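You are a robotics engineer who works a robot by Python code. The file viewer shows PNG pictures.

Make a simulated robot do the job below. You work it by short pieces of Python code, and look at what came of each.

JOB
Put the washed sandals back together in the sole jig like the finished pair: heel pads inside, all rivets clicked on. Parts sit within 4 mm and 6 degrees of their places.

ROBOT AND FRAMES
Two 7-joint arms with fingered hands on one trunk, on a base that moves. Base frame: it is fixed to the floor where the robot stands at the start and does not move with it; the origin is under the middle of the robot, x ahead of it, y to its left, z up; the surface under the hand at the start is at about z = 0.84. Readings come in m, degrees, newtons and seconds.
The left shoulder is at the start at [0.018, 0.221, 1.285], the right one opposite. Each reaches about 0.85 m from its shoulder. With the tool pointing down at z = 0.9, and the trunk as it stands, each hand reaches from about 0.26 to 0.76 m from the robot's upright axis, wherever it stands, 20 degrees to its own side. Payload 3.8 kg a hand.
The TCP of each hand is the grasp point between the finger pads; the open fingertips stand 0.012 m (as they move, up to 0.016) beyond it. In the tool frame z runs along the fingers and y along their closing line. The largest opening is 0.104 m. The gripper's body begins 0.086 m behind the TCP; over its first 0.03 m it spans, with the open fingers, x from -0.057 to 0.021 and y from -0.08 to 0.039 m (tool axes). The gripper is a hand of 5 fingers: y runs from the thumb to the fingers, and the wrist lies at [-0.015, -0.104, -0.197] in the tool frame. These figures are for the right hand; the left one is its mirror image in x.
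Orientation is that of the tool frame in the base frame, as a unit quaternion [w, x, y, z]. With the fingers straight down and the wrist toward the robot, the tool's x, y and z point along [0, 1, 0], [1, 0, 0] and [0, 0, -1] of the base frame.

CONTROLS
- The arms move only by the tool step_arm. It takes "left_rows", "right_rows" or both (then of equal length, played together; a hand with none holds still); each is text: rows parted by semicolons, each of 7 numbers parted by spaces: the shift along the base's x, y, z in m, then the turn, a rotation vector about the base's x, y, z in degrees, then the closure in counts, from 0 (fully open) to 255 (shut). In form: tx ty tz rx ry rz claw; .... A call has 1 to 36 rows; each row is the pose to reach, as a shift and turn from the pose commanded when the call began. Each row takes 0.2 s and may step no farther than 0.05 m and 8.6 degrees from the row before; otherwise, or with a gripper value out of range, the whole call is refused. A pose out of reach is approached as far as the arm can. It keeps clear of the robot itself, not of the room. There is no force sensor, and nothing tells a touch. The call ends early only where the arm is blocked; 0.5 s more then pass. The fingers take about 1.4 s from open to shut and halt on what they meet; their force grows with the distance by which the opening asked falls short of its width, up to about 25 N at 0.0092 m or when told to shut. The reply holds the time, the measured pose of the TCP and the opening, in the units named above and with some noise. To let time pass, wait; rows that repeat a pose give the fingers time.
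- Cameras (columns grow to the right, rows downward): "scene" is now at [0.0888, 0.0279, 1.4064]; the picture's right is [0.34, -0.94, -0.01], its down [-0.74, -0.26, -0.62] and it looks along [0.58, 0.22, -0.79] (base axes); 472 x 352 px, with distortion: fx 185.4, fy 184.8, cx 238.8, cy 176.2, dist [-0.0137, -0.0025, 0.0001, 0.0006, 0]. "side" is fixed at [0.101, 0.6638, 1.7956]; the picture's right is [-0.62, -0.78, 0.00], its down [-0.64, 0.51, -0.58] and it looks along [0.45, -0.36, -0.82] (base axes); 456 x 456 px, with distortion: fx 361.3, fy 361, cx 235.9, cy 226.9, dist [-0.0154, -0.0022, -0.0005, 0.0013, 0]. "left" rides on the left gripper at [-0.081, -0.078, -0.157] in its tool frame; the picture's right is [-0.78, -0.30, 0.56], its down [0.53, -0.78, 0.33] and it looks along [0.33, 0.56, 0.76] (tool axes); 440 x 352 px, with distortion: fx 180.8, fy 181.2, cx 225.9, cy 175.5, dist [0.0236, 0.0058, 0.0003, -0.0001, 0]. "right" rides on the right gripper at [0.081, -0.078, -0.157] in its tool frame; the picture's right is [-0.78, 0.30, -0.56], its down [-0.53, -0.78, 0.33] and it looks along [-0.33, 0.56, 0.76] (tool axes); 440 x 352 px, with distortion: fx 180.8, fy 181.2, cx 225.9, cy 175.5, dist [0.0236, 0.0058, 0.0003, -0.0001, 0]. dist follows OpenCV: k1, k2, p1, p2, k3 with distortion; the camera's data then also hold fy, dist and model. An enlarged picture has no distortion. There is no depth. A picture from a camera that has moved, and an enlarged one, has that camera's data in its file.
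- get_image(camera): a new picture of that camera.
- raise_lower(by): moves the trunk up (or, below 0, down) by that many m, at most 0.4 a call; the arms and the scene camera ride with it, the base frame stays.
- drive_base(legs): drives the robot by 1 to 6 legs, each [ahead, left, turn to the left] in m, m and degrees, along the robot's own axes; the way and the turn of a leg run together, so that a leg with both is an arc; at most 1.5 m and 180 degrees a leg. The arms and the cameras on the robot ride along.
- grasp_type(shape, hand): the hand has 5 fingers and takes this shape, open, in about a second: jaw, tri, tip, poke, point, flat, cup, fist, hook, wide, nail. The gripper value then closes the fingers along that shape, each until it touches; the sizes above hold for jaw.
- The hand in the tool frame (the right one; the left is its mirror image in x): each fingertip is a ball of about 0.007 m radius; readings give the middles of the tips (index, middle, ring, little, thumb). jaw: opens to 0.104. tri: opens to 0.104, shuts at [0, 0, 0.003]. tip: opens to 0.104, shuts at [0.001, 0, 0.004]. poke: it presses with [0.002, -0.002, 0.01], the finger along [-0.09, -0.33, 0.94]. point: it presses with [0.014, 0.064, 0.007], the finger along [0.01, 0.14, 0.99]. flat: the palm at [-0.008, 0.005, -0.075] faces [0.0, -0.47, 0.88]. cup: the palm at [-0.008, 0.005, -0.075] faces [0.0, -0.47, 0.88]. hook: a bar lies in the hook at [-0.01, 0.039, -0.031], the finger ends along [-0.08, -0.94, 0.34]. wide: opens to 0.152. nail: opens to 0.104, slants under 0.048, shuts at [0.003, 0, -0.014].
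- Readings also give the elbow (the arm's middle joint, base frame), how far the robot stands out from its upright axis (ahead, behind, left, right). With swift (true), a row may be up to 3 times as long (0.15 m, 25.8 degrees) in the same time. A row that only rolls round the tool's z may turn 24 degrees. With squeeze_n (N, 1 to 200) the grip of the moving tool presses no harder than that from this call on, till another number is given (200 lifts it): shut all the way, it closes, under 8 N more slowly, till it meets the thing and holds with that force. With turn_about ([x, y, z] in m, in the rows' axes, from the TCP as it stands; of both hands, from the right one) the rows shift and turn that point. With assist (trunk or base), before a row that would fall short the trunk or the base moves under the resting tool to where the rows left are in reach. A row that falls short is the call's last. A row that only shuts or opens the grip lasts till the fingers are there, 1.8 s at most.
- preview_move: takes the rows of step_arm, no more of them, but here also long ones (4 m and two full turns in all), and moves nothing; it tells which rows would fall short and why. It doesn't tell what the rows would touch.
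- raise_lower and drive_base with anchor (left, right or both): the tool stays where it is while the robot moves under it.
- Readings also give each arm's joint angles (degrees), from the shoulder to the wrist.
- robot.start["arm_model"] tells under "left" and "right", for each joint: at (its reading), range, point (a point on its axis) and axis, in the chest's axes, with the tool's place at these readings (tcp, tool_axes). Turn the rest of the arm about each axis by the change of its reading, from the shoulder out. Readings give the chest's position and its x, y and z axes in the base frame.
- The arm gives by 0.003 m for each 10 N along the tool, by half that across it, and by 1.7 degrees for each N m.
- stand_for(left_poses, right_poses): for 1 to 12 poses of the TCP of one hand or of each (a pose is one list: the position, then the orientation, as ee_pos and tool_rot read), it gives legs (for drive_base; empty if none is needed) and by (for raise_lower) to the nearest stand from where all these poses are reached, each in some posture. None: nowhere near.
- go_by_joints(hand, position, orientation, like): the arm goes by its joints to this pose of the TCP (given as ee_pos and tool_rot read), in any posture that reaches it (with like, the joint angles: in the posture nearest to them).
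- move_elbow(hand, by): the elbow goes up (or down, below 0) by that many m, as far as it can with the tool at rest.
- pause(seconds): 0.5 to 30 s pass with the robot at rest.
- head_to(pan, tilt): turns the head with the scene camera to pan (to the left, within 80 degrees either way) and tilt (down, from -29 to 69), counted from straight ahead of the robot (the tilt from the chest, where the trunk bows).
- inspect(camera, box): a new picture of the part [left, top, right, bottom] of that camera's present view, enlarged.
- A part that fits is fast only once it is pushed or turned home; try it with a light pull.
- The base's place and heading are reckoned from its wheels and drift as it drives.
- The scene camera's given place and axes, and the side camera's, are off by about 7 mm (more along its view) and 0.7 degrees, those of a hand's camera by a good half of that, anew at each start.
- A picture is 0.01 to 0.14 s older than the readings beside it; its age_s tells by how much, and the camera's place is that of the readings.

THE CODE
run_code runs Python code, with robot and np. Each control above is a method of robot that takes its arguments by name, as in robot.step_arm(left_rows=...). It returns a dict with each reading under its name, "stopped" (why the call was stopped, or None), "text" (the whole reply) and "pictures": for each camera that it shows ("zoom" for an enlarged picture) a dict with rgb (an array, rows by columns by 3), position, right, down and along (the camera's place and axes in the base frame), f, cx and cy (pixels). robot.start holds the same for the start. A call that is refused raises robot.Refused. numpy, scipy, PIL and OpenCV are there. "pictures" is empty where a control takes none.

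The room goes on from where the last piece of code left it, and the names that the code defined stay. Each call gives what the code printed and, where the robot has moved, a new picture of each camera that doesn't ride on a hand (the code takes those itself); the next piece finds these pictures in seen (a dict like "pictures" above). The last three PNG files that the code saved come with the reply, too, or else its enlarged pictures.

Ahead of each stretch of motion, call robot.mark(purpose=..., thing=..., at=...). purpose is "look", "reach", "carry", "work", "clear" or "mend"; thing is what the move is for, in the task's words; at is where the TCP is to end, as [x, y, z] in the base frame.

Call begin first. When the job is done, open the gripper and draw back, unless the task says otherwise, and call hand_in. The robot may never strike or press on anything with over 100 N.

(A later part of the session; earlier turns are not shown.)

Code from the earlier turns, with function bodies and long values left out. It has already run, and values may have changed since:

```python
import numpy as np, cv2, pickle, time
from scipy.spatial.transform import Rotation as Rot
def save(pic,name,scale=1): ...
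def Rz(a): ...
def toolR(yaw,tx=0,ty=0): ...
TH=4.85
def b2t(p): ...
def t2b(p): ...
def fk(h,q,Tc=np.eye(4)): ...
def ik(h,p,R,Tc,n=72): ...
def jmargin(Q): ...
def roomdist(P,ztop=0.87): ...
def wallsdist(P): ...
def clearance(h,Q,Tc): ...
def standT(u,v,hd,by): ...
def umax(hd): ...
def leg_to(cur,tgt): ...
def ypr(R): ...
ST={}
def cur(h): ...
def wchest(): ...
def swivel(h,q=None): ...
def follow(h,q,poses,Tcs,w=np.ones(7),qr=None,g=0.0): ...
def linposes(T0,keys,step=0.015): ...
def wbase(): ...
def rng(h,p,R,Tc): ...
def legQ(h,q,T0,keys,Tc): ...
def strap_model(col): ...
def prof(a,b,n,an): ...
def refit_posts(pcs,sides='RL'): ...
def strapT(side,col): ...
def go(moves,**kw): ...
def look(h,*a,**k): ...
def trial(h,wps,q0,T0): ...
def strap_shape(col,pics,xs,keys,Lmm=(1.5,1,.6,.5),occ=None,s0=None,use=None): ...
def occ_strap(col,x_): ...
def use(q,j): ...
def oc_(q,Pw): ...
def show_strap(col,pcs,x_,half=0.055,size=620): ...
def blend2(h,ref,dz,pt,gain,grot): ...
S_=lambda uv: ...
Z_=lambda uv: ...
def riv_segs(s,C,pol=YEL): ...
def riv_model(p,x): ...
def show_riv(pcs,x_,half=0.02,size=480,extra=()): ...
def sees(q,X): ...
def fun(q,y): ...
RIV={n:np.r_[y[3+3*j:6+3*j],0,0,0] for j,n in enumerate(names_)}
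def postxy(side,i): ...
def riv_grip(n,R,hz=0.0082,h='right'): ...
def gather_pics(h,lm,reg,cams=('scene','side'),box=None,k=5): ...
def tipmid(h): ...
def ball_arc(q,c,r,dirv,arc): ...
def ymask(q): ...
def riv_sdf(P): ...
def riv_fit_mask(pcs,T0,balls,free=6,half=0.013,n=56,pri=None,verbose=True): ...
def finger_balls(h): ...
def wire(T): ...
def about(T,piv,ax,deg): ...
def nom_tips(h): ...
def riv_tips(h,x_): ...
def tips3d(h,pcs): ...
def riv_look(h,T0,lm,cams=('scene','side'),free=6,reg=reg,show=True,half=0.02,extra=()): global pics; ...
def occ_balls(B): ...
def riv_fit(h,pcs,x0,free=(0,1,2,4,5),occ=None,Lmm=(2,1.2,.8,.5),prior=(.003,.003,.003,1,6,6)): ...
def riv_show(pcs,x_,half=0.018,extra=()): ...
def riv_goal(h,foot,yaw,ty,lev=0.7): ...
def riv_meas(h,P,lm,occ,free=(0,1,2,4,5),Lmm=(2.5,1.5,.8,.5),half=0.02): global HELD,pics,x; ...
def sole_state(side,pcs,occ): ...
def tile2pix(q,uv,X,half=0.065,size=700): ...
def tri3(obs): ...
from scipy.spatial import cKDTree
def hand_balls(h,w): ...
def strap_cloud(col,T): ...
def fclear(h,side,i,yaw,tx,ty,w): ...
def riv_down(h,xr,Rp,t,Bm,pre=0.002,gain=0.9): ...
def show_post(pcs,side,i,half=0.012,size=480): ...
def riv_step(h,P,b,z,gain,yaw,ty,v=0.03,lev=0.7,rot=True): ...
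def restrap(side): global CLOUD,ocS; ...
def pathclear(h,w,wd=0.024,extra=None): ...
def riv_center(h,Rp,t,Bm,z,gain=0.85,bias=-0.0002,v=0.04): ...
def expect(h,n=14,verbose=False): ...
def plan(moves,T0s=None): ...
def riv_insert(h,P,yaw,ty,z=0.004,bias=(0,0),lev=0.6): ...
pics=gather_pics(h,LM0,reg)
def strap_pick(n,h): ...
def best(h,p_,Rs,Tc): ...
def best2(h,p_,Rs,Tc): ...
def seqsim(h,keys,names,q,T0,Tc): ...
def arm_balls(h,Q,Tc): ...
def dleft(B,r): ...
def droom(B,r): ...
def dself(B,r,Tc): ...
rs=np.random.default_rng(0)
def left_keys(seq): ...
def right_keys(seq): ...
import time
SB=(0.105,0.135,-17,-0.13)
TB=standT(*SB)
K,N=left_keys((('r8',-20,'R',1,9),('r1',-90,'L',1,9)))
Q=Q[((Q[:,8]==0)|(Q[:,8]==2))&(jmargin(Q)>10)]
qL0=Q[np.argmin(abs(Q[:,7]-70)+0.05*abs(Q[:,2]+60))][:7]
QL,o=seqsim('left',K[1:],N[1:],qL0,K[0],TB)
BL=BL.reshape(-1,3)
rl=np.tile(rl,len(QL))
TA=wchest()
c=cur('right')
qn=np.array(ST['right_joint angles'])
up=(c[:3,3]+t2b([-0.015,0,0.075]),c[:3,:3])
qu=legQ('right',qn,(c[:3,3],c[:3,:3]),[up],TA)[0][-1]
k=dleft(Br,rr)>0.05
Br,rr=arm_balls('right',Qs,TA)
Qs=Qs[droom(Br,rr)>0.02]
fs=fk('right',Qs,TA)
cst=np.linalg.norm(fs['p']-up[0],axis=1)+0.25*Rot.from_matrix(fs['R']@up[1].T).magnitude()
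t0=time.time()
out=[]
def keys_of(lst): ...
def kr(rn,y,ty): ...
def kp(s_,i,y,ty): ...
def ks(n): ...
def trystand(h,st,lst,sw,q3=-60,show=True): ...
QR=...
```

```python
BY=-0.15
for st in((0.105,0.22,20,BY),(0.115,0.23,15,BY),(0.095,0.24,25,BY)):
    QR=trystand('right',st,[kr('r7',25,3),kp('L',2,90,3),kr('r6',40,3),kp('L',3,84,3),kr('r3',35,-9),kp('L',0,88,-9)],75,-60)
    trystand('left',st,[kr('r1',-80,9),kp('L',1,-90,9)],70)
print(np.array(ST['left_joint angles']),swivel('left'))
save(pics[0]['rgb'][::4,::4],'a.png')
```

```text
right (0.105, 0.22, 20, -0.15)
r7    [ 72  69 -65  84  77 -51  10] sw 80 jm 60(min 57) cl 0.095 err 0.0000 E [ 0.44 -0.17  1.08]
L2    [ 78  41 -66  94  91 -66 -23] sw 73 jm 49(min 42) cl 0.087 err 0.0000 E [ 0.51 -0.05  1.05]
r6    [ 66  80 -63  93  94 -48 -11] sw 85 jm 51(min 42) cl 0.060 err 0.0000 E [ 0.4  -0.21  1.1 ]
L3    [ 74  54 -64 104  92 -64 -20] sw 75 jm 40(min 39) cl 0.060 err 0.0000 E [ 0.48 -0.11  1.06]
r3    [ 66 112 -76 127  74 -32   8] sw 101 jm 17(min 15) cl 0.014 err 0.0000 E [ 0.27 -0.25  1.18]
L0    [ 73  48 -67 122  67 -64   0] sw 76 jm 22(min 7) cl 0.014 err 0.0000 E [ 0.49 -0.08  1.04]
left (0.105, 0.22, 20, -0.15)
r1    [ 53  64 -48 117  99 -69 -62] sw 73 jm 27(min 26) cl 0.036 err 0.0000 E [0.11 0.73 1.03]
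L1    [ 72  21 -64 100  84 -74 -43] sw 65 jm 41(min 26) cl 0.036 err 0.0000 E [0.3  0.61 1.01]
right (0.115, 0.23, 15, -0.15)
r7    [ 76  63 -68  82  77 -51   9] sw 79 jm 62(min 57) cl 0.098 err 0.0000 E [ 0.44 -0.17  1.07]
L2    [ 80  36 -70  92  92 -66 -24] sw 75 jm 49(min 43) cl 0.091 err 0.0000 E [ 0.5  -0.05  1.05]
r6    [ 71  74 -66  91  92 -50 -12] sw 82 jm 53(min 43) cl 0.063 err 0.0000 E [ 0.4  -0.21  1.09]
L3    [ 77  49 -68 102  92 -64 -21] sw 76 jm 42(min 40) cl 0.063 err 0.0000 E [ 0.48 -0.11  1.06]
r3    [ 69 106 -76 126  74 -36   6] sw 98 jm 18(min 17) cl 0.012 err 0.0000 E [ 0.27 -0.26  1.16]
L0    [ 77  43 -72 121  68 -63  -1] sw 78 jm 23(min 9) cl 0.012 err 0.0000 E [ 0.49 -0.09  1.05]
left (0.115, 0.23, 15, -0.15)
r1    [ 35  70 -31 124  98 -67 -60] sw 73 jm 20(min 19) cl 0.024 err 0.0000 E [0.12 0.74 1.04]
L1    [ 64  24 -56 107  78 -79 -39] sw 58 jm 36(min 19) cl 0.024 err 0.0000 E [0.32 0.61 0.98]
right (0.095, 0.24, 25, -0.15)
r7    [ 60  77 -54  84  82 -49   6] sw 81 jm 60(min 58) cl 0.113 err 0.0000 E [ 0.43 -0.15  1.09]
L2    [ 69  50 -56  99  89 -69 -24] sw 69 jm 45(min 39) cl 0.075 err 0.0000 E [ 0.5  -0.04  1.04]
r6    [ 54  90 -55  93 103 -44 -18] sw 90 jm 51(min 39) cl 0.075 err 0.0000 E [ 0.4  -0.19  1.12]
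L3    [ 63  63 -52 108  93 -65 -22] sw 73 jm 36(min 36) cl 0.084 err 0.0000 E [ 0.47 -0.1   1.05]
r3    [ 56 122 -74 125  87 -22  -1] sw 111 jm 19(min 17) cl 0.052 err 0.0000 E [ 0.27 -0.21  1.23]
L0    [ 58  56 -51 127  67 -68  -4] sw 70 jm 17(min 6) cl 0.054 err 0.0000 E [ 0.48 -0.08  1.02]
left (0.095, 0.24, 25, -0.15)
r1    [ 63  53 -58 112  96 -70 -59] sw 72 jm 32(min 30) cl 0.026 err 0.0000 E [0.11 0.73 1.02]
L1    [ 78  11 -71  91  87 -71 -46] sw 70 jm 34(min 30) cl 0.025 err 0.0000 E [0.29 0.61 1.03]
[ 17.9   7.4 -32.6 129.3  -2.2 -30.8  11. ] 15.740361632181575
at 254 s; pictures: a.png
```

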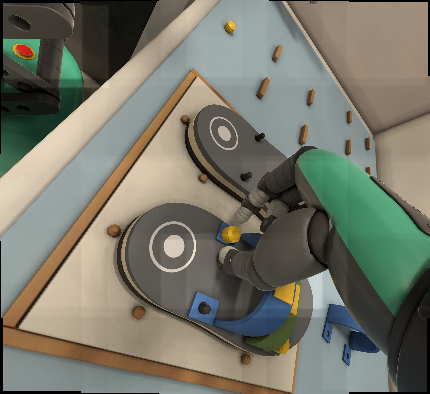

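```python
def best3(h,p_,R_,Tc):
    Q,d=ik(h,p_,R_,Tc,72)
    if len(Q): Q=Q[(clearance(h,Q,Tc)>0.025)&(jmargin(Q)>0)]
    if not len(Q): return -1,None
    i=jmargin(Q).argmax(); return min(jmargin(Q)[i],(0.6228-d)*1300),Q[i]
T2=[('b1',*strap_pick('b1','right')),('g1',*strap_pick('g1','right')),('bL',*ks('b1')[1][:2]),('gL',*ks('g1')[1][:2])]
res=[]
for by in(-0.19,-0.1,0):
  for v in np.arange(0.15,0.52,0.06):
    for hd in range(-10,41,10):
        Tc=standT(umax(hd)-0.003,v,hd,by); o=[best3('right',a,b_,Tc) for _,a,b_ in T2]; res.append((min(m for m,_ in o),by,round(float(v),2),hd,o))
res.sort(key=lambda r:-r[0])
for r in res[:8]: print(r[1:4],[(int(m),None if q is None else q.round().astype(int).tolist()) for m,q in r[4]])
save(pics[0]['rgb'][::4,::4],'a.png')
```

```text
(-0.1, 0.39, 40) [(50, [-14, 76, 14, 94, 42, -64, 66, 80, 0]), (43, [-20, 34, 83, 81, 40, -71, -11, 25, 0]), (22, [-35, 125, 17, 121, -83, 90, -3, 125, 3]), (22, [-37, 125, 19, 114, -84, 91, -9, 125, 3])]
(0, 0.45, 10) [(56, [47, 35, -47, 59, 26, -54, 49, 60, 0]), (52, [26, 31, 46, 55, 18, -58, -28, 0, 0]), (21, [94, 29, -125, 97, -100, 93, -11, 115, 1]), (21, [93, 28, -124, 88, -100, 93, -17, 115, 1])]
(0, 0.45, 0) [(49, [62, 27, -73, 51, 37, -49, 54, 75, 0]), (48, [34, 27, 34, 51, 17, -57, -26, 0, 0]), (21, [93, 17, -124, 92, -99, 94, -13, 115, 1]), (21, [91, 15, -122, 83, -100, 93, -20, 115, 1])]
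(-0.1, 0.45, -10) [(40, [86, 18, -91, 52, 54, -53, 52, 90, 0]), (54, [50, 43, -16, 57, 44, -60, -2, 40, 0]), (21, [116, 5, -125, 92, -84, 93, -21, 130, 1]), (21, [114, 3, -125, 83, -85, 94, -27, 130, 1])]
(0, 0.33, 10) [(50, [69, 27, -91, 54, 41, -53, 74, 90, 0]), (62, [-2, 48, 9, 81, 35, -52, 23, 55, 0]), (21, [93, 6, -126, 79, -87, 93, -10, 120, 1]), (21, [91, 5, -125, 69, -88, 94, -16, 120, 1])]
(0, 0.39, 20) [(62, [62, 49, -81, 65, 40, -51, 72, 90, 0]), (59, [-4, 39, 40, 71, 34, -55, -2, 35, 0]), (21, [94, 31, -125, 94, -95, 94, -7, 115, 1]), (20, [92, 30, -123, 86, -96, 94, -13, 115, 1])]
(0, 0.39, 0) [(44, [70, 21, -92, 50, 44, -48, 66, 90, 0]), (64, [18, 46, -4, 67, 40, -50, 9, 50, 0]), (20, [94, 5, -126, 84, -91, 92, -12, 120, 1]), (21, [93, 3, -125, 75, -92, 92, -19, 120, 1])]
(0, 0.39, 10) [(56, [59, 34, -70, 58, 32, -54, 63, 75, 0]), (68, [2, 69, -13, 70, 57, -36, 26, 85, 0]), (20, [93, 19, -123, 89, -95, 94, -9, 115, 1]), (20, [94, 15, -126, 80, -92, 92, -15, 120, 1])]
at 254 s; pictures: a.png
```

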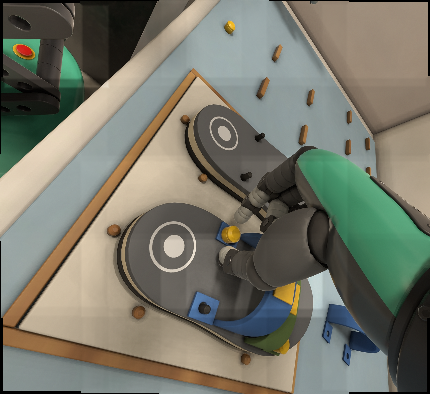

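```python
wb=wbase(); SA=(*b2t([wb[0],wb[1],0])[:2],wb[2]-TH); print(SA, standT(*SA,-0.19)[:3,3], wchest()[:3,3])
for by in(-0.19,-0.1,-0.05,0):
    Tc=standT(*SA,by)
    print(by,[(n,int(m),None if q is None else q.round().astype(int).tolist()) for n,(m,q) in [(n,best3('right',a,b_,Tc)) for n,a,b_ in T2[2:]+[('R1',*kp('R',1,-90,0)[:2]),('L1',*kp('L',1,-90,0)[:2]),('r1',*kr('r1',-60,0)[:2])]]])
def trystand2(h,st,lst,sw,br=(1,),show=True):
    K,N=keys_of(lst); Tc=standT(*st); Q,d=ik(h,*K[0],Tc,72)
    if len(Q): Q=Q[np.isin(Q[:,8],br)&(jmargin(Q)>5)]
    if not len(Q): print(st,'none'); return None
    q=Q[np.argmin(abs(Q[:,7]-sw))][:7]; Qq,o=seqsim(h,K[1:],N[1:],q,K[0],Tc)
    if show: print(h,np.round(st,2)); print('\n'.join(o))
    return Qq
for by in(-0.1,-0.03):
  for sw in (100,125):
    trystand2('right',(*SA,by),ks('b1')+ks('g1')+[kr('r8',-25,0),kp('R',1,-90,0),kr('r1',-60,0),kp('L',1,-90,0)],sw,(1,3))
save(pics[0]['rgb'][::4,::4],'a.png')
```

```text
(np.float64(0.0781873354281239), np.float64(0.4904215718347903), np.float64(29.34292193231198)) [0.0649 0.5146 1.096 ] [0.0656 0.5125 1.0886]
-0.19 [('bL', 13, [-1, 122, 5, 130, -83, 99, -18, 120, 3]), ('gL', 19, [-6, 127, 6, 123, -81, 95, -23, 125, 3]), ('R1', 8, [158, -12, 127, 136, -7, 22, -97, -155, 1]), ('L1', 6, [19, 114, -12, 137, 91, -105, 160, 110, 2]), ('r1', 9, [127, 34, -117, 134, -81, 104, 3, 120, 1])]
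-0.1 [('bL', 21, [-34, 119, 18, 122, -93, 93, -12, 120, 3]), ('gL', 22, [-36, 124, 18, 115, -91, 89, -17, 125, 3]), ('R1', 14, [71, 109, -85, 129, 61, -99, 143, 100, 2]), ('L1', 14, [-22, 107, 8, 129, -102, 99, -14, 110, 3]), ('r1', 19, [114, 28, -128, 125, -93, 94, 3, 120, 1])]
-0.05 [('bL', 17, [-48, 128, 18, 116, -92, 82, -10, 130, 3]), ('gL', 15, [110, 66, -132, 108, -105, 98, -18, 110, 1]), ('R1', 20, [63, 102, -88, 123, 58, -94, 148, 105, 2]), ('L1', 21, [-43, 115, 16, 123, -102, 88, -10, 120, 3]), ('r1', 19, [101, 27, -128, 117, -101, 94, 1, 115, 1])]
0 [('bL', 20, [94, 64, -125, 107, -109, 95, -13, 110, 1]), ('gL', 20, [92, 62, -122, 99, -109, 94, -18, 110, 1]), ('R1', 28, [3, 96, -40, 115, -121, 85, -26, 115, 3]), ('L1', 17, [87, 73, -118, 115, -115, 97, -13, 105, 1]), ('r1', 20, [88, 26, -126, 109, -108, 93, -1, 110, 1])]
right [ 0.08  0.49 29.34 -0.1 ]
b1    [ -38  106   13   84 -115   37 -108] sw 118 jm 28(min 28) cl 0.122 err 0.0000 E [0.44 0.12 1.22]
bL    [-37 116  22 122 -95  96 -13] sw 116 jm 19(min 8) cl 0.122 err 0.0000 E [0.45 0.15 1.26]
g1    [ -55   66   60   53  -89   43 -172] sw 81 jm 0(min 0) cl 0.117 err 0.0380 E [0.3  0.04 1.12]
gL    [ -66  107   57  115 -106  108  -20] sw 101 jm 0(min 0) cl 0.117 err 0.0134 E [0.46 0.14 1.2 ]
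r8    [ -66  123   36   54  -93   38 -116] sw 125 jm 0(min 0) cl 0.031 err 0.0382 E [0.49 0.2  1.21]
R1    [ -66   67   60  129 -129  111  -45] sw 84 jm 0(min 0) cl 0.031 err 0.0382 E [0.29 0.04 1.14]
r1    [-66 147  54 125 -94  96   3] sw 117 jm 0(min 0) cl 0.148 err 0.0294 E [0.52 0.32 1.24]
L1    [ -47   95   36  129 -109  110  -17] sw 97 jm 5(min 0) cl 0.148 err 0.0276 E [0.41 0.09 1.19]
right [ 0.08  0.49 29.34 -0.1 ]
b1    [ -35  116    0   84 -110   29 -102] sw 132 jm 31(min 30) cl 0.122 err 0.0000 E [0.45 0.15 1.26]
bL    [-29 136   6 122 -83  78 -13] sw 138 jm 11(min 11) cl 0.122 err 0.0000 E [0.45 0.22 1.34]
g1    [ 120  113 -120   53  -84   40 -172] sw 87 jm 0(min 0) cl 0.117 err 0.0135 E [0.3  0.04 1.13]
gL    [ 101   75 -109  115 -109  111  -21] sw 97 jm 4(min 0) cl 0.117 err 0.0248 E [0.45 0.13 1.18]
r8    [  97   62 -116   53 -108   46 -118] sw 109 jm 31(min 0) cl 0.045 err 0.0191 E [0.49 0.19 1.17]
R1    [ 105  111 -112  129 -126  108  -43] sw 88 jm 7(min 0) cl 0.045 err 0.0169 E [0.3  0.04 1.16]
r1    [  98   35 -113  125 -102  108    1] sw 104 jm 7(min 0) cl 0.129 err 0.0259 E [0.52 0.32 1.17]
L1    [ 123   86 -133  129 -110  111  -17] sw 96 jm 4(min 0) cl 0.129 err 0.0291 E [0.41 0.09 1.18]
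right [ 0.08  0.49 29.34 -0.03]
b1    [  82   74 -110   71 -124   38 -110] sw 111 jm 37(min 37) cl 0.122 err 0.0000 E [0.43 0.12 1.22]
bL    [  84   71 -106  112 -113  105  -15] sw 100 jm 10(min 1) cl 0.122 err 0.0000 E [0.44 0.14 1.23]
g1    [ 152  113 -147   38  -88   38 -172] sw 81 jm 0(min 0) cl 0.117 err 0.0212 E [0.32 0.06 1.16]
gL    [ 100   65 -125  105 -107   97  -18] sw 109 jm 18(min 0) cl 0.117 err 0.0212 E [0.46 0.16 1.25]
r8    [  79   46 -117   27  -91   36 -128] sw 122 jm 25(min 8) cl 0.045 err 0.0000 E [0.49 0.25 1.19]
R1    [ 112  103 -135  120 -130   99  -36] sw 96 jm 12(min 4) cl 0.045 err 0.0000 E [0.32 0.04 1.22]
r1    [  93   28 -124  114 -106   96    0] sw 109 jm 19(min 4) cl 0.129 err 0.0000 E [0.5  0.34 1.23]
L1    [ 107   75 -134  120 -111   98  -13] sw 107 jm 13(min 6) cl 0.129 err 0.0000 E [0.43 0.12 1.26]
right [ 0.08  0.49 29.34 -0.03]
b1    [ -66  119   18   71 -113   24  -96] sw 139 jm 0(min 0) cl 0.120 err 0.0022 E [0.46 0.17 1.28]
bL    [-57 126  24 112 -95  83 -10] sw 127 jm 9(min 0) cl 0.120 err 0.0022 E [0.47 0.2  1.32]
g1    [ -66   99  -17   41 -137  -26  -68] sw 173 jm 0(min 0) cl 0.122 err 0.0068 E [0.39 0.08 1.24]
gL    [-59 128  26 105 -94  83 -15] sw 129 jm 7(min 0) cl 0.122 err 0.0068 E [0.48 0.21 1.32]
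r8    [ -66  138   12   43  -59   24 -123] sw 153 jm 0(min 0) cl -0.005 err 0.1777 E [0.49 0.25 1.3 ]
R1    [-35 141 -24 120 -94  47 -15] sw 165 jm 6(min 0) cl -0.005 err 0.1777 E [0.44 0.22 1.41]
r1    [-66 147  45 117 -98  85   3] sw 123 jm 0(min 0) cl 0.165 err 0.0974 E [0.49 0.31 1.33]
L1    [ -56  112   26  120 -106   90  -10] sw 116 jm 10(min 0) cl 0.165 err 0.0974 E [0.44 0.14 1.29]
at 254 s; pictures: a.png
```

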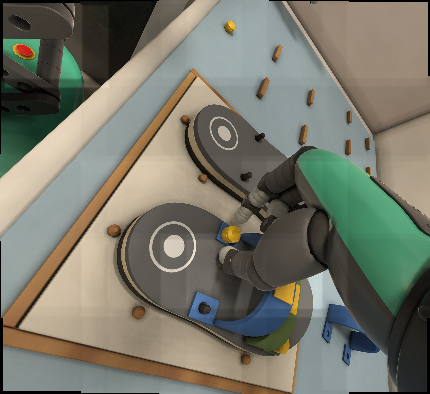

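```python
BY=-0.13; SB=(0.052,0.24,-40,BY); SM=(0.062,0.36,-22,BY); SC=(0.09,0.235,20,BY)
TB,TM,TA2,TC=standT(*SB),standT(*SM),standT(*SA,BY),standT(*SC)
QL=trystand('left',SB,ks('b1')+ks('g1')+[kr('r8',-25,9),kp('R',1,-90,9)],72)
print('g1 d',ik('left',*strap_pick('g1','left'),TB,4)[1])
BL,rl=arm_balls('left',QL,TB); BL=BL.reshape(-1,3); rl=np.tile(rl,len(QL)); KL=[(cKDTree(BL[rl==r_]),r_) for r_ in set(rl)]
# arms after the lift and the trunk's rise
c=cur('right'); qn=np.array(ST['right_joint angles']); TA=standT(*SA,-0.19)
upR=(c[:3,3]+t2b([-0.006,0,0.07])+[0,0,0.06],c[:3,:3]); qR=follow('right',qn,linposes((c[:3,3],c[:3,:3]),[upR])[0],TA2)[-1]
cl_=cur('left'); upL=(cl_[:3,3]+[0,0,0.06],cl_[:3,:3]); qLn=follow('left',np.array(ST['left_joint angles']),[upL]*3,TA2)[-1]; print(qR.round(),qLn.round())
def legposes(s0,s1,n=10):
    a=np.r_[t2b([s0[0],s0[1],0])[:2],s0[2]+TH]; leg=leg_to(a,np.r_[t2b([s1[0],s1[1],0])[:2],s1[2]+TH]); out=[]; p_=a[:2].copy(); hd=a[2]; m=n*20
    for i in range(m+1):
        if i%20==0: out.append((*b2t([*p_,0])[:2],hd-TH))
        p_=p_+Rz(hd+leg[2]/m/2)[:2,:2]@np.array(leg[:2])/m; hd+=leg[2]/m
    return out
def drivecheck(s0,s1,qs,by):
    for s_ in legposes(s0,s1):
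        Tc=standT(*s_,by); o=[]
        for h_,q_ in qs.items(): B_,r_=arm_balls(h_,q_,Tc); dd=roomdist(B_,0.90)-r_; o.append('%s %.3f(%d) tcp %s'%(h_,dd.min(),dd.argmin(),b2t(B_[-1]).round(2)))
        print(np.round(s_,3),'base %.3f'%(umax(s_[2])-s_[0]),' | '.join(o))
drivecheck(SA,SM,{'left':qLn,'right':qR},BY)
def base2w(st,p_): return t2b([st[0],st[1],0])+Rz(st[2]+TH)@np.array(p_)
fR=fk('right',qR,TM)
for pb,yw in(((0.42,-0.15,1.03),45),((0.40,-0.17,1.03),60),((0.44,-0.13,1.0),35),((0.38,-0.12,1.0),60)):
    Qp,idx,err,cl=legQ('right',qR,(fR['p'],fR['R']),[(base2w(SM,pb),toolR(TH+SM[2]+yw,0,0))],TM); B_,r_=arm_balls('right',Qp[-1],TB); Bp,_=arm_balls('right',Qp,TM)
    print(pb,yw,Qp[-1].round(),'jm',jmargin(Qp).min().round(),'path room %.3f'%droom(Bp,r_).min(),'B: room %.3f left %.3f self %.3f'%(droom(B_,r_),dleft(B_,r_),dself(B_,r_,TB)))
fL=fk('left',qLn,TM); fT=fk('left',QL[0],TM); Qp,idx,err,cl=legQ('left',qLn,(fL['p'],fL['R']),[(fT['p'],fT['R'])],TM); print('left by rows',Qp[-1].round(),swivel('left',Qp[-1]),jmargin(Qp).min(),cl,QL[0].round())
save(pics[0]['rgb'][::4,::4],'a.png')
```

```text
left (0.052, 0.24, -40, -0.13)
b1    [ 60  67 -53  84  50 -60  45] sw 76 jm 55(min 46) cl 0.113 err 0.0000 E [0.49 0.5  1.08]
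bL    [ 66 114 -75 122 128 -45 -60] sw 102 jm 22(min 21) cl 0.113 err 0.0000 E [0.36 0.63 1.21]
g1    [ 80   7 -65  45  29 -70  59] sw 64 jm 30(min 20) cl 0.100 err 0.0000 E [0.46 0.2  1.07]
gL    [ 58 109 -67 114 131 -47 -64] sw 103 jm 30(min 27) cl 0.100 err 0.0000 E [0.38 0.62 1.2 ]
r8    [ 67  52 -48  56  49 -57  13] sw 63 jm 54(min 30) cl 0.046 err 0.0000 E [0.51 0.43 1.06]
R1    [ 47  89 -48 130  81 -45 -12] sw 90 jm 14(min 13) cl 0.046 err 0.0000 E [0.45 0.58 1.14]
g1 d 0.5950029068361316
[ 98. 129. -76. 120. 127. -81. -69.] [ 16.   8. -32. 125.  -2. -28.  12.]
[ 0.078  0.49  29.343] base 0.014 left 0.003(2) tcp [0.56 0.69 1.04] | right 0.106(13) tcp [0.54 0.22 1.04]
[ 0.082  0.477 24.209] base 0.018 left 0.015(2) tcp [0.58 0.64 1.04] | right 0.106(13) tcp [0.52 0.17 1.04]
[ 0.085  0.464 19.074] base 0.025 left 0.030(2) tcp [0.59 0.58 1.04] | right 0.106(13) tcp [0.49 0.11 1.04]
[ 0.086  0.45  13.94 ] base 0.034 left 0.048(2) tcp [0.6  0.52 1.04] | right 0.106(13) tcp [0.46 0.07 1.04]
[0.086 0.437 8.806] base 0.045 left 0.067(2) tcp [0.6  0.46 1.04] | right 0.156(13) tcp [0.42 0.02 1.04]
[0.085 0.423 3.671] base 0.059 left 0.089(2) tcp [0.6  0.4  1.04] | right 0.156(13) tcp [ 0.38 -0.02  1.04]
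[ 0.083  0.41  -1.463] base 0.067 left 0.087(5) tcp [0.6  0.34 1.04] | right 0.140(7) tcp [ 0.34 -0.06  1.04]
[ 0.079  0.397 -6.597] base 0.057 left 0.079(4) tcp [0.58 0.28 1.04] | right 0.112(7) tcp [ 0.29 -0.09  1.04]
[  0.075   0.384 -11.731] base 0.050 left 0.073(4) tcp [0.57 0.22 1.04] | right 0.089(7) tcp [ 0.25 -0.12  1.04]
[  0.069   0.372 -16.866] base 0.045 left 0.069(2) tcp [0.54 0.17 1.04] | right 0.071(7) tcp [ 0.19 -0.15  1.04]
[  0.062   0.36  -22.   ] base 0.042 left 0.059(2) tcp [0.52 0.11 1.04] | right 0.058(7) tcp [ 0.14 -0.17  1.04]
(0.42, -0.15, 1.03) 45 [ 89.  73. -65. 131.  90. -68.  15.] jm 8.0 path room 0.071 B: room 0.018 left 0.172 self 0.098
(0.4, -0.17, 1.03) 60 [ 91.  78. -67. 130. 104. -66.  -8.] jm 10.0 path room 0.070 B: room 0.028 left 0.195 self 0.098
(0.44, -0.13, 1.0) 35 [ 87.  67. -68. 131.  75. -69.  31.] jm 6.0 path room 0.072 B: room 0.011 left 0.151 self 0.123
(0.38, -0.12, 1.0) 60 [ 89.  73. -70. 136.  94. -62.   3.] jm 4.0 path room 0.072 B: room 0.019 left 0.176 self 0.067
left by rows [ 44.  34.   4.  87.  19. -88.  14.] 20.407629235198755 10.987972617049877 0.005107916361143952 [ 66.  68. -50.  87.  54. -69.  41.]
at 254 s; pictures: a.png
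```

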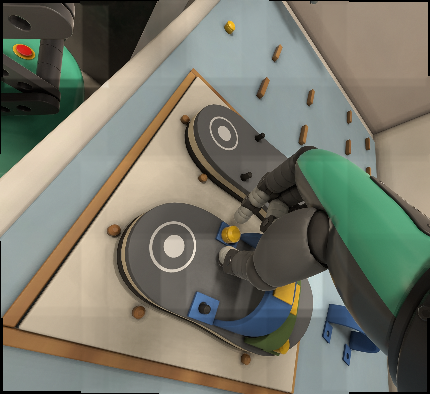

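```python
BY=-0.13; SB=(0.045,0.265,-45,BY); SM=(0.062,0.36,-24,BY)
TB,TM=standT(*SB),standT(*SM)
QL=trystand('left',SB,ks('b1')+ks('g1')+[kr('r8',-25,9),kp('R',1,-90,9)],72)
print('g1 d',ik('left',*strap_pick('g1','left'),TB,4)[1])
BL,rl=arm_balls('left',QL,TB); BL=BL.reshape(-1,3); rl=np.tile(rl,len(QL)); KL=[(cKDTree(BL[rl==r_]),r_) for r_ in set(rl)]
fR=fk('right',qR,TM)
for pb,yw in(((0.48,-0.17,1.03),55),((0.46,-0.2,1.03),65),((0.5,-0.13,1.03),55)):
    Qp,idx,err,cl=legQ('right',qR,(fR['p'],fR['R']),[(base2w(SM,pb),toolR(TH+SM[2]+yw,0,0))],TM); B_,r_=arm_balls('right',Qp[-1],TB); Bp,_=arm_balls('right',Qp,TM)
    print(pb,yw,Qp[-1].round(),'jm',jmargin(Qp).min().round(),'path room %.3f'%droom(Bp,r_).min(),'B: room %.3f left %.3f self %.3f'%(droom(B_,r_),dleft(B_,r_),dself(B_,r_,TB)))
    if yw==55 and pb[0]==0.48: qRp=Qp[-1]
Qj=np.linspace(qLn,QL[0],13); B_,r_=arm_balls('left',Qj,TM); print('left joint path room',droom(B_,r_).round(3)); print(b2t(fk('left',Qj,TM)['p']).round(2).tolist()); print(clearance('left',Qj,TM).round(3))
drivecheck(SM,SB,{'left':QL[0],'right':qRp},BY)
save(pics[0]['rgb'][::4,::4],'a.png')
```

```text
left (0.045, 0.265, -45, -0.13)
b1    [ 54  70 -47  85  50 -60  46] sw 76 jm 55(min 46) cl 0.116 err 0.0000 E [0.5  0.5  1.08]
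bL    [ 67 118 -78 123 128 -43 -60] sw 103 jm 21(min 20) cl 0.116 err 0.0000 E [0.37 0.64 1.21]
g1    [ 79   9 -61  42  27 -70  58] sw 61 jm 32(min 19) cl 0.097 err 0.0000 E [0.45 0.2  1.07]
gL    [ 60 114 -71 115 133 -44 -64] sw 105 jm 29(min 26) cl 0.098 err 0.0000 E [0.39 0.62 1.22]
r8    [ 62  55 -42  57  47 -58  14] sw 61 jm 55(min 28) cl 0.046 err 0.0000 E [0.52 0.43 1.06]
R1    [ 41  94 -43 130  81 -41  -8] sw 94 jm 14(min 13) cl 0.046 err 0.0000 E [0.46 0.58 1.16]
g1 d 0.5996241257948269
(0.48, -0.17, 1.03) 55 [ 92.  67. -69. 114.  99. -68.  -8.] jm 17.0 path room 0.067 B: room 0.051 left 0.194 self 0.166
(0.46, -0.2, 1.03) 65 [ 93.  72. -70. 114. 109. -70. -24.] jm 19.0 path room 0.066 B: room 0.027 left 0.226 self 0.172
(0.5, -0.13, 1.03) 55 [ 93.  58. -71. 110.  94. -68.  -3.] jm 16.0 path room 0.068 B: room 0.042 left 0.150 self 0.178
left joint path room [ 0.053  0.027  0.007 -0.005 -0.025 -0.046 -0.059 -0.064 -0.062 -0.051 -0.034 -0.011  0.015]
[[0.51, 0.09, 1.04], [0.52, 0.09, 1.0], [0.54, 0.1, 0.96], [0.57, 0.12, 0.93], [0.6, 0.15, 0.9], [0.63, 0.18, 0.88], [0.67, 0.23, 0.87], [0.7, 0.28, 0.86], [0.73, 0.33, 0.86], [0.76, 0.39, 0.87], [0.78, 0.46, 0.89], [0.79, 0.52, 0.91], [0.8, 0.58, 0.94]]
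[0.039 0.017 0.004 0.004 0.004 0.006 0.019 0.039 0.061 0.069 0.052 0.036 0.021]
[  0.062   0.36  -24.   ] base 0.038 left 0.015(13) tcp [0.8  0.58 0.95] | right 0.106(2) tcp [0.43 0.01 1.04]
[  0.062   0.35  -26.1  ] base 0.035 left 0.015(13) tcp [0.81 0.55 0.95] | right 0.098(2) tcp [ 0.42 -0.01  1.04]
[  0.061   0.341 -28.2  ] base 0.032 left 0.015(13) tcp [0.81 0.51 0.95] | right 0.089(2) tcp [ 0.4  -0.04  1.04]
[  0.061   0.331 -30.3  ] base 0.030 left 0.015(13) tcp [0.82 0.47 0.95] | right 0.082(2) tcp [ 0.39 -0.06  1.04]
[  0.059   0.321 -32.4  ] base 0.028 left 0.015(13) tcp [0.82 0.43 0.95] | right 0.075(2) tcp [ 0.37 -0.08  1.04]
[  0.058   0.312 -34.5  ] base 0.027 left 0.015(13) tcp [0.82 0.4  0.95] | right 0.069(2) tcp [ 0.36 -0.1   1.04]
[  0.056   0.302 -36.6  ] base 0.026 left 0.015(13) tcp [0.82 0.36 0.95] | right 0.064(2) tcp [ 0.34 -0.12  1.04]
[  0.054   0.293 -38.7  ] base 0.026 left 0.015(13) tcp [0.82 0.32 0.95] | right 0.060(2) tcp [ 0.32 -0.14  1.04]
[  0.051   0.283 -40.8  ] base 0.026 left 0.015(13) tcp [0.82 0.28 0.95] | right 0.056(2) tcp [ 0.3  -0.16  1.04]
[  0.048   0.274 -42.9  ] base 0.027 left 0.015(13) tcp [0.82 0.25 0.95] | right 0.053(2) tcp [ 0.28 -0.18  1.04]
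[  0.045   0.265 -45.   ] base 0.029 left 0.015(13) tcp [0.81 0.21 0.95] | right 0.051(7) tcp [ 0.26 -0.19  1.04]
at 254 s; pictures: a.png
```

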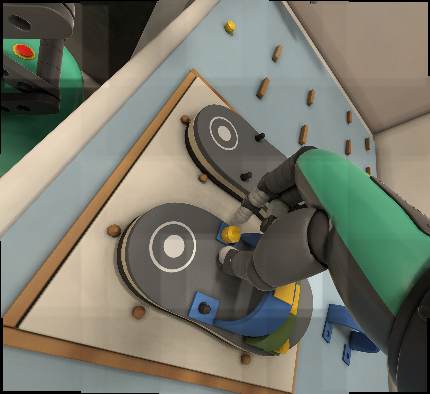

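```python
fL=fk('left',qLn,TM); Q,d=ik('left',fL['p'],fL['R'],TM,72); Q=Q[(Q[:,8]==0)&(Q[:,7]>=10)&(Q[:,7]<=110)]
fT=fk('left',QL[0],TM); tgt=fT['p']+[0,0,0.03]
for q in Q[::2]:
    f_=fk('left',q[:7],TM); B_,r_=arm_balls('left',q[:7],TM)
    Qp,idx,err,cl=legQ('left',q[:7],(fL['p'],fL['R']),[(tgt,fT['R'])],TM); Bp,_=arm_balls('left',Qp,TM)
    print(q[:8].round(),'E',b2t(f_['E']).round(3),'room %.3f'%droom(B_,r_),'->',Qp[-1].round(),'sw %.0f jm %.0f room %.3f'%(swivel('left',Qp[-1]),jmargin(Qp).min(),droom(Bp,r_).min()))
save(pics[0]['rgb'][::4,::4],'a.png')
```

```text
[ 16.   8. -32. 125.  -2. -28.  12.  15.] E [0.268 0.536 0.864] room 0.053 -> [ 45.  37.   8.  87.  19. -92.  15.] sw 19 jm 9 room -0.002
[ 21.  15. -37. 125. -11. -29.  29.  25.] E [0.305 0.559 0.876] room 0.019 -> [ 45.  49.  -3.  87.  31. -87.  25.] sw 36 jm 9 room 0.014
[ 27.  22. -43. 125. -20. -32.  45.  35.] E [0.341 0.579 0.894] room -0.005 -> [ 48.  59. -16.  87.  42. -82.  32.] sw 50 jm 9 room -0.004
[ 35.  29. -50. 125. -26. -35.  59.  45.] E [0.375 0.595 0.919] room -0.003 -> [ 53.  66. -27.  87.  48. -78.  37.] sw 60 jm 9 room -0.005
[ 44.  34. -58. 125. -31. -39.  72.  55.] E [0.407 0.606 0.95 ] room 0.025 -> [ 61.  70. -40.  87.  53. -74.  40.] sw 67 jm 9 room -0.010
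[ 54.  39. -68. 125. -34. -43.  83.  65.] E [0.435 0.612 0.985] room 0.060 -> [ 72.  73. -54.  87.  57. -70.  42.] sw 73 jm 9 room -0.012
[ 66.  41. -79. 125. -35. -48.  92.  75.] E [0.458 0.612 1.024] room 0.049 -> [ 84.  75. -69.  87.  60. -67.  44.] sw 79 jm 9 room -0.012
[ 78.  42. -91. 125. -35. -53. 101.  85.] E [0.475 0.608 1.065] room 0.090 -> [ 97.  76. -86.  87.  63. -65.  46.] sw 83 jm 9 room -0.012
[  90.   41. -103.  125.  -35.  -58.  110.   95.] E [0.487 0.598 1.108] room 0.090 -> [ 112.   76. -103.   87.   66.  -62.   47.] sw 88 jm 9 room -0.012
[ 102.   38. -114.  125.  -33.  -62.  118.  105.] E [0.493 0.583 1.15 ] room 0.090 -> [ 127.   74. -121.   87.   70.  -58.   49.] sw 94 jm 9 room -0.012
at 254 s; pictures: a.png
```

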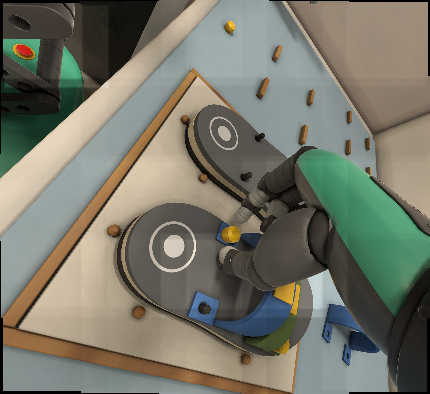

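```python
def room2(B,r):
    t=b2t(B); zt=np.where((t[...,0]>0.43)&(t[...,1]<0.42),0.94,0.862); du=np.maximum(0.395-t[...,0],0); dz=t[...,2]-np.where(t[...,0]>0.395,zt,0.85)
    dt=np.where(dz>0,np.hypot(du,dz),np.where(du>0,du,dz))
    return np.minimum.reduce([t[...,1]+0.3385,0.8387-t[...,1],1.008-t[...,0],dt])-r
for SMx in ((0.062,0.36,-24),(0.03,0.35,-24),(0.02,0.34,-28)):
  TMx=standT(*SMx,BY); fT=fk('left',QL[0],TMx)
  for dz,dr,tx in((0.12,0,-20),(0.16,0.05,-30),(0.2,0.05,-40),(0.14,0.1,-30)):
    Rt=toolR(ypr(fT['R'])[0]-10,tx,0); pt=fT['p']+[0,0,dz]+Rz(SMx[2]+TH)@[0,-dr,0]
    Q,d=ik('left',pt,Rt,TMx,72); Q=Q[(Q[:,8]==0)&(jmargin(Q)>10)]; q=Q[np.argmin(abs(Q[:,7]-70))][:7]
    Qj=np.linspace(qLn,q,21); B_,r_=arm_balls('left',Qj,TMx); rm=room2(B_,r_); P_=fk('left',Qj,TMx)['p']
    fB=fk('left',q,TB); Qp,idx,err,cl=legQ('left',q,(fB['p'],fB['R']),[strap_pick('b1','left')],TB)
    print(SMx,dz,dr,tx,q.round(),'room %.3f at'%rm.min(),np.unravel_index(rm.argmin(),rm.shape),'zmin %.3f zend %.3f'%(P_[:,2].min(),P_[-1,2]),'-> b1',Qp[-1].round(),'sw %.0f'%swivel('left',Qp[-1]))
save(pics[0]['rgb'][::4,::4],'a.png')
```

```text
(0.062, 0.36, -24) 0.12 0 -20 [ 42.  81. -18. 101.  53. -59.  38.] room -0.050 at (np.int64(9), np.int64(13)) zmin 0.915 zend 1.060 -> b1 [ 42.  64. -29.  85.  44. -65.  41.] sw 66
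(0.062, 0.36, -24) 0.16 0.05 -30 [ 35.  81. -10. 112.  40. -60.  50.] room -0.019 at (np.int64(8), np.int64(13)) zmin 0.948 zend 1.100 -> b1 [ 40.  62. -24.  85.  42. -66.  40.] sw 62
(0.062, 0.36, -24) 0.2 0.05 -40 [ 21.  81.   5. 116.  32. -56.  55.] room -0.025 at (np.int64(20), np.int64(2)) zmin 0.949 zend 1.140 -> b1 [ 39.  61. -22.  85.  41. -67.  39.] sw 60
(0.062, 0.36, -24) 0.14 0.1 -30 [ 43.  76. -20. 118.  33. -66.  56.] room -0.005 at (np.int64(20), np.int64(2)) zmin 0.965 zend 1.080 -> b1 [ 42.  64. -29.  85.  44. -65.  41.] sw 66
(0.03, 0.35, -24) 0.12 0 -20 [ 42.  81. -18. 101.  53. -59.  38.] room -0.050 at (np.int64(9), np.int64(13)) zmin 0.915 zend 1.060 -> b1 [ 42.  64. -29.  85.  44. -65.  41.] sw 66
(0.03, 0.35, -24) 0.16 0.05 -30 [ 35.  81. -10. 112.  40. -60.  50.] room -0.019 at (np.int64(8), np.int64(13)) zmin 0.948 zend 1.100 -> b1 [ 40.  62. -24.  85.  42. -66.  40.] sw 62
(0.03, 0.35, -24) 0.2 0.05 -40 [ 21.  81.   5. 116.  32. -56.  55.] room -0.018 at (np.int64(7), np.int64(12)) zmin 0.949 zend 1.140 -> b1 [ 39.  61. -22.  85.  41. -67.  39.] sw 60
(0.03, 0.35, -24) 0.14 0.1 -30 [ 43.  76. -20. 118.  33. -66.  56.] room -0.001 at (np.int64(9), np.int64(13)) zmin 0.965 zend 1.080 -> b1 [ 42.  64. -29.  85.  44. -65.  41.] sw 66
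(0.02, 0.34, -28) 0.12 0 -20 [ 42.  81. -18. 101.  53. -59.  38.] room -0.050 at (np.int64(9), np.int64(13)) zmin 0.915 zend 1.060 -> b1 [ 42.  64. -29.  85.  44. -65.  41.] sw 66
(0.02, 0.34, -28) 0.16 0.05 -30 [ 35.  81. -10. 112.  40. -60.  50.] room -0.019 at (np.int64(8), np.int64(13)) zmin 0.948 zend 1.100 -> b1 [ 40.  62. -24.  85.  42. -66.  40.] sw 62
(0.02, 0.34, -28) 0.2 0.05 -40 [ 21.  81.   5. 116.  32. -56.  55.] room -0.018 at (np.int64(7), np.int64(12)) zmin 0.949 zend 1.140 -> b1 [ 39.  61. -22.  85.  41. -67.  39.] sw 60
(0.02, 0.34, -28) 0.14 0.1 -30 [ 43.  76. -20. 118.  33. -66.  56.] room -0.001 at (np.int64(9), np.int64(13)) zmin 0.965 zend 1.080 -> b1 [ 42.  64. -29.  85.  44. -65.  41.] sw 66
at 254 s; pictures: a.png
```

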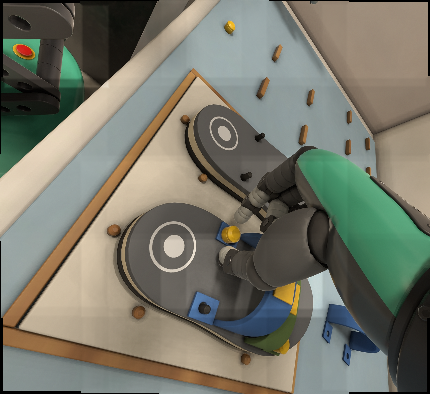

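```python
SM=(0.005,0.335,-27,BY); TM=standT(*SM)
drivecheck(SA,SM,{'left':qLn,'right':qR},BY)
fL=fk('left',qLn,TM); Q,d=ik('left',fL['p'],fL['R'],TM,72); Q=Q[(Q[:,8]==0)&(Q[:,7]>=10)&(Q[:,7]<=85)]
fT=fk('left',QL[0],TM); tgt=fT['p']+[0,0,0.02]; fR=fk('right',qR,TM); tR=(base2w(SM,(0.49,-0.16,1.03)),toolR(TH+SM[2]+52,0,0))
for q in Q[::2]:
    f_=fk('left',q[:7],TM); B_,r_=arm_balls('left',q[:7],TM)
    Qp,idx,err,cl=legQ('left',q[:7],(fL['p'],fL['R']),[(tgt,fT['R'])],TM); Bp,_=arm_balls('left',Qp,TM); rm=room2(Bp,r_)
    print(q[:8].round(),'E',b2t(f_['E']).round(3),'room %.3f'%room2(B_,r_).min(),'->',Qp[-1].round(),'sw %.0f jm %.0f room %.3f'%(swivel('left',Qp[-1]),jmargin(Qp).min(),rm.min()),np.unravel_index(rm.argmin(),rm.shape))
    if q[7]==65: QpL=Qp
QpR=legQ('right',qR,(fR['p'],fR['R']),[tR],TM)[0]; print('right',QpR[-1].round(),room2(*arm_balls('right',QpR,TM)).min())
ii=lambda Q_,n=20: Q_[np.round(np.linspace(0,len(Q_)-1,n)).astype(int)]
Ba,ra=arm_balls('left',ii(QpL),TM); Bb,rb=arm_balls('right',ii(QpR),TM); print('between arms',(np.linalg.norm(Ba[:,:,None]-Bb[:,None],axis=-1)-ra[:,None]-rb).min((1,2)).round(2))
drivecheck(SM,SB,{'left':QpL[-1],'right':QpR[-1]},BY)
save(pics[0]['rgb'][::4,::4],'a.png')
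```

```text
[ 0.078  0.49  29.343] base 0.014 left 0.003(2) tcp [0.56 0.69 1.04] | right 0.106(13) tcp [0.54 0.22 1.04]
[ 0.078  0.473 23.709] base 0.023 left 0.020(2) tcp [0.57 0.63 1.04] | right 0.106(13) tcp [0.51 0.16 1.04]
[ 0.077  0.455 18.074] base 0.035 left 0.040(2) tcp [0.58 0.56 1.04] | right 0.106(13) tcp [0.48 0.1  1.04]
[ 0.073  0.437 12.44 ] base 0.050 left 0.063(2) tcp [0.59 0.49 1.04] | right 0.138(11) tcp [0.44 0.04 1.04]
[0.068 0.42  6.806] base 0.068 left 0.087(2) tcp [0.59 0.42 1.04] | right 0.156(13) tcp [ 0.39 -0.01  1.04]
[0.061 0.404 1.171] base 0.089 left 0.090(12) tcp [0.58 0.36 1.04] | right 0.143(7) tcp [ 0.34 -0.05  1.04]
[ 0.053  0.388 -4.463] base 0.089 left 0.090(12) tcp [0.56 0.29 1.04] | right 0.109(7) tcp [ 0.29 -0.1   1.04]
[  0.043   0.373 -10.097] base 0.086 left 0.090(12) tcp [0.54 0.23 1.04] | right 0.080(7) tcp [ 0.23 -0.13  1.04]
[  0.031   0.359 -15.731] base 0.085 left 0.090(12) tcp [0.51 0.16 1.04] | right 0.059(7) tcp [ 0.17 -0.16  1.04]
[  0.019   0.346 -21.366] base 0.086 left 0.102(4) tcp [0.48 0.1  1.04] | right 0.044(7) tcp [ 0.1  -0.18  1.04]
[  0.005   0.335 -27.   ] base 0.090 left 0.100(2) tcp [0.44 0.05 1.04] | right 0.036(7) tcp [ 0.04 -0.2   1.04]
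[ 16.   8. -32. 125.  -2. -28.  12.  15.] E [0.22  0.5   0.864] room 0.069 -> [ 44.  37.   8.  87.  19. -91.  15.] sw 19 jm 9 room 0.011 (np.int64(21), np.int64(13))
[ 21.  15. -37. 125. -11. -29.  29.  25.] E [0.258 0.521 0.876] room 0.065 -> [ 43.  49.  -3.  87.  31. -86.  25.] sw 36 jm 9 room 0.011 (np.int64(21), np.int64(13))
[ 27.  22. -43. 125. -20. -32.  45.  35.] E [0.295 0.539 0.894] room 0.034 -> [ 46.  59. -16.  87.  42. -81.  33.] sw 51 jm 9 room 0.011 (np.int64(21), np.int64(13))
[ 35.  29. -50. 125. -26. -35.  59.  45.] E [0.33  0.553 0.919] room 0.020 -> [ 52.  66. -27.  87.  48. -76.  37.] sw 60 jm 9 room 0.011 (np.int64(21), np.int64(13))
[ 44.  34. -58. 125. -31. -39.  72.  55.] E [0.362 0.563 0.95 ] room 0.030 -> [ 60.  70. -40.  87.  53. -72.  41.] sw 68 jm 9 room 0.011 (np.int64(21), np.int64(13))
[ 54.  39. -68. 125. -34. -43.  83.  65.] E [0.39  0.567 0.985] room 0.060 -> [ 71.  74. -54.  87.  57. -69.  43.] sw 74 jm 9 room 0.011 (np.int64(21), np.int64(13))
[ 66.  41. -79. 125. -35. -48.  92.  75.] E [0.413 0.566 1.024] room 0.069 -> [ 83.  75. -70.  87.  60. -66.  45.] sw 80 jm 9 room 0.011 (np.int64(21), np.int64(13))
[ 78.  42. -91. 125. -35. -53. 101.  85.] E [0.431 0.561 1.065] room 0.069 -> [ 96.  76. -86.  87.  63. -63.  47.] sw 84 jm 9 room 0.011 (np.int64(21), np.int64(13))
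right [ 92.  64. -69. 113.  95. -68.  -3.] 0.04445576222286762
Traceback (most recent call last):
  File "code233", line 12, in <module>
    Ba,ra=arm_balls('left',ii(QpL),TM); Bb,rb=arm_balls('right',ii(QpR),TM); print('between arms',(np.linalg.norm(Ba[:,:,None]-Bb[:,None],axis=-1)-ra[:,None]-rb).min((1,2)).round(2))
                              ^^^
NameError: name 'QpL' is not defined
at 254 s; pictures: none, as the robot has not moved
```

```python
q=Q[np.argmin(abs(Q[:,7]-65))][:7]; tgt=fT['p']+[0,0,0.025]
QpL=legQ('left',q,(fL['p'],fL['R']),[(tgt,fT['R'])],TM)[0]
Ba,ra=arm_balls('left',ii(QpL),TM); Bb,rb=arm_balls('right',ii(QpR),TM); print('between arms',(np.linalg.norm(Ba[:,:,None]-Bb[:,None],axis=-1)-ra[:,None]-rb).min((1,2)).round(2))
print('left wall',(wallsdist(Ba)-ra).min(1).round(3))
drivecheck(SM,SB,{'left':QpL[-1],'right':QpR[-1]},BY)
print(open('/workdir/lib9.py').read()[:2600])
save(pics[0]['rgb'][::4,::4],'a.png')
```

```text
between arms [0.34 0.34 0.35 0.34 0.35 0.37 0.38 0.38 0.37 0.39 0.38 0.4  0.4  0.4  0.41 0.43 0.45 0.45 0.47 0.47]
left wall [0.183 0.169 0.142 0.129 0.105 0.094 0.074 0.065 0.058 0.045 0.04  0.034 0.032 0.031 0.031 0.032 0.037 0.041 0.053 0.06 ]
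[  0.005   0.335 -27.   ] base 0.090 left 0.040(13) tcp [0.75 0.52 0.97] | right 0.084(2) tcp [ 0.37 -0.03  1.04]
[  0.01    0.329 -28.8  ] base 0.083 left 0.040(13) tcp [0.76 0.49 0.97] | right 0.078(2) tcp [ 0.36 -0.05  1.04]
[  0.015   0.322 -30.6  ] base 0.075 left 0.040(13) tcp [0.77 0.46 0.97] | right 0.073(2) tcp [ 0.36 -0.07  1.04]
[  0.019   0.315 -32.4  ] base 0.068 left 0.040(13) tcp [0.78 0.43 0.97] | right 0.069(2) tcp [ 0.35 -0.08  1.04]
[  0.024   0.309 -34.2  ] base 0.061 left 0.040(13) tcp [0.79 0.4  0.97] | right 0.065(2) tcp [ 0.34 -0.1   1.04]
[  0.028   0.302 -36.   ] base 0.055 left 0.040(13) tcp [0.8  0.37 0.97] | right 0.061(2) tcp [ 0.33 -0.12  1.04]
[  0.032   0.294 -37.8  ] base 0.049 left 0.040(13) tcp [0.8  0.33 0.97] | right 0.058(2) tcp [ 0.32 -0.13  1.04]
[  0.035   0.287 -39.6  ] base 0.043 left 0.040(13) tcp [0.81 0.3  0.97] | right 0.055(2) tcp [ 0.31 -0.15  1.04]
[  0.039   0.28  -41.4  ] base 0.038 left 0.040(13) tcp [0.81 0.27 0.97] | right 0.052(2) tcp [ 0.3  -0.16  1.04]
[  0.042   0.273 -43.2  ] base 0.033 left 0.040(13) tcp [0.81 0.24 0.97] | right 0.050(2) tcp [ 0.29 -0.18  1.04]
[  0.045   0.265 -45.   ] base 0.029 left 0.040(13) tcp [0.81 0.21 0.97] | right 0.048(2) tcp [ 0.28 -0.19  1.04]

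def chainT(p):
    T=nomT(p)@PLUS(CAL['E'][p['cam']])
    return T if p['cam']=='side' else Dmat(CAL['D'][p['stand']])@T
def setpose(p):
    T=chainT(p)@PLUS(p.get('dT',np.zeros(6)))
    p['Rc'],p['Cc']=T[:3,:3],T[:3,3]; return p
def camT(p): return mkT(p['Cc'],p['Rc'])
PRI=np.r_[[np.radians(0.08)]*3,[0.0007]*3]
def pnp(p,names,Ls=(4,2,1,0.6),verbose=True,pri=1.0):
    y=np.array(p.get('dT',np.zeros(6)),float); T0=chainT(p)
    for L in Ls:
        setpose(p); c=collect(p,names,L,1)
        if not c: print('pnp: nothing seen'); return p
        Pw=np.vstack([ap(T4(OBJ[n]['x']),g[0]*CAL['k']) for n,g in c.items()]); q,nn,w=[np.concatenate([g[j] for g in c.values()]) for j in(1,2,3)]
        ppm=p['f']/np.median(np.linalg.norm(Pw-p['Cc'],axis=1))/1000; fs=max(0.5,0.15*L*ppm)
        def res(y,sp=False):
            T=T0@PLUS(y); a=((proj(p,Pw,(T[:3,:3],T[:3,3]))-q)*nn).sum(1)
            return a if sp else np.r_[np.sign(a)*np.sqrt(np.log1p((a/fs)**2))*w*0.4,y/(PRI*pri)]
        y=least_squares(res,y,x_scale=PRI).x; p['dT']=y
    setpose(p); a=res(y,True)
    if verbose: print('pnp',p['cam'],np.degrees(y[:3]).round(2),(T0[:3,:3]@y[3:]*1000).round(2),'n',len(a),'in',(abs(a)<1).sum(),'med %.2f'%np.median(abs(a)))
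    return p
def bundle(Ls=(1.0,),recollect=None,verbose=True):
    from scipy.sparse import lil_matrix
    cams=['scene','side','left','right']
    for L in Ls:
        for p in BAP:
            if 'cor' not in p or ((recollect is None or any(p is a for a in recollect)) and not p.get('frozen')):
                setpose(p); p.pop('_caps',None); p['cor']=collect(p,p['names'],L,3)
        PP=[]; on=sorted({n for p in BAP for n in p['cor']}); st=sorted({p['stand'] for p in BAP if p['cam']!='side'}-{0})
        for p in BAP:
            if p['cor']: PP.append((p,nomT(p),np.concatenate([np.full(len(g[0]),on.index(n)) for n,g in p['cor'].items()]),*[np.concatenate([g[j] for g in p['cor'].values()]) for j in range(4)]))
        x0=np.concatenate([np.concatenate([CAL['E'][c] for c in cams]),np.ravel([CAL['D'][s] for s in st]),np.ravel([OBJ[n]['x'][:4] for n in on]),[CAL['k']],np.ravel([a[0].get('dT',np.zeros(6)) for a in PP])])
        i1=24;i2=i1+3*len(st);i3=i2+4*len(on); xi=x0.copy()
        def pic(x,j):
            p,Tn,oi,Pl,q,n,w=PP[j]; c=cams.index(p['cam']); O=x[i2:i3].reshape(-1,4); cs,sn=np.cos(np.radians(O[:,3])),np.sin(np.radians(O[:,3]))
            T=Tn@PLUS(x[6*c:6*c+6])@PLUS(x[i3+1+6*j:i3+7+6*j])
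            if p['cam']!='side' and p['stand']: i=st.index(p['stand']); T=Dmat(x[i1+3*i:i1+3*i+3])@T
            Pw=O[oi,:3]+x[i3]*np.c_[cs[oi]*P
at 254 s; pictures: a.png
```

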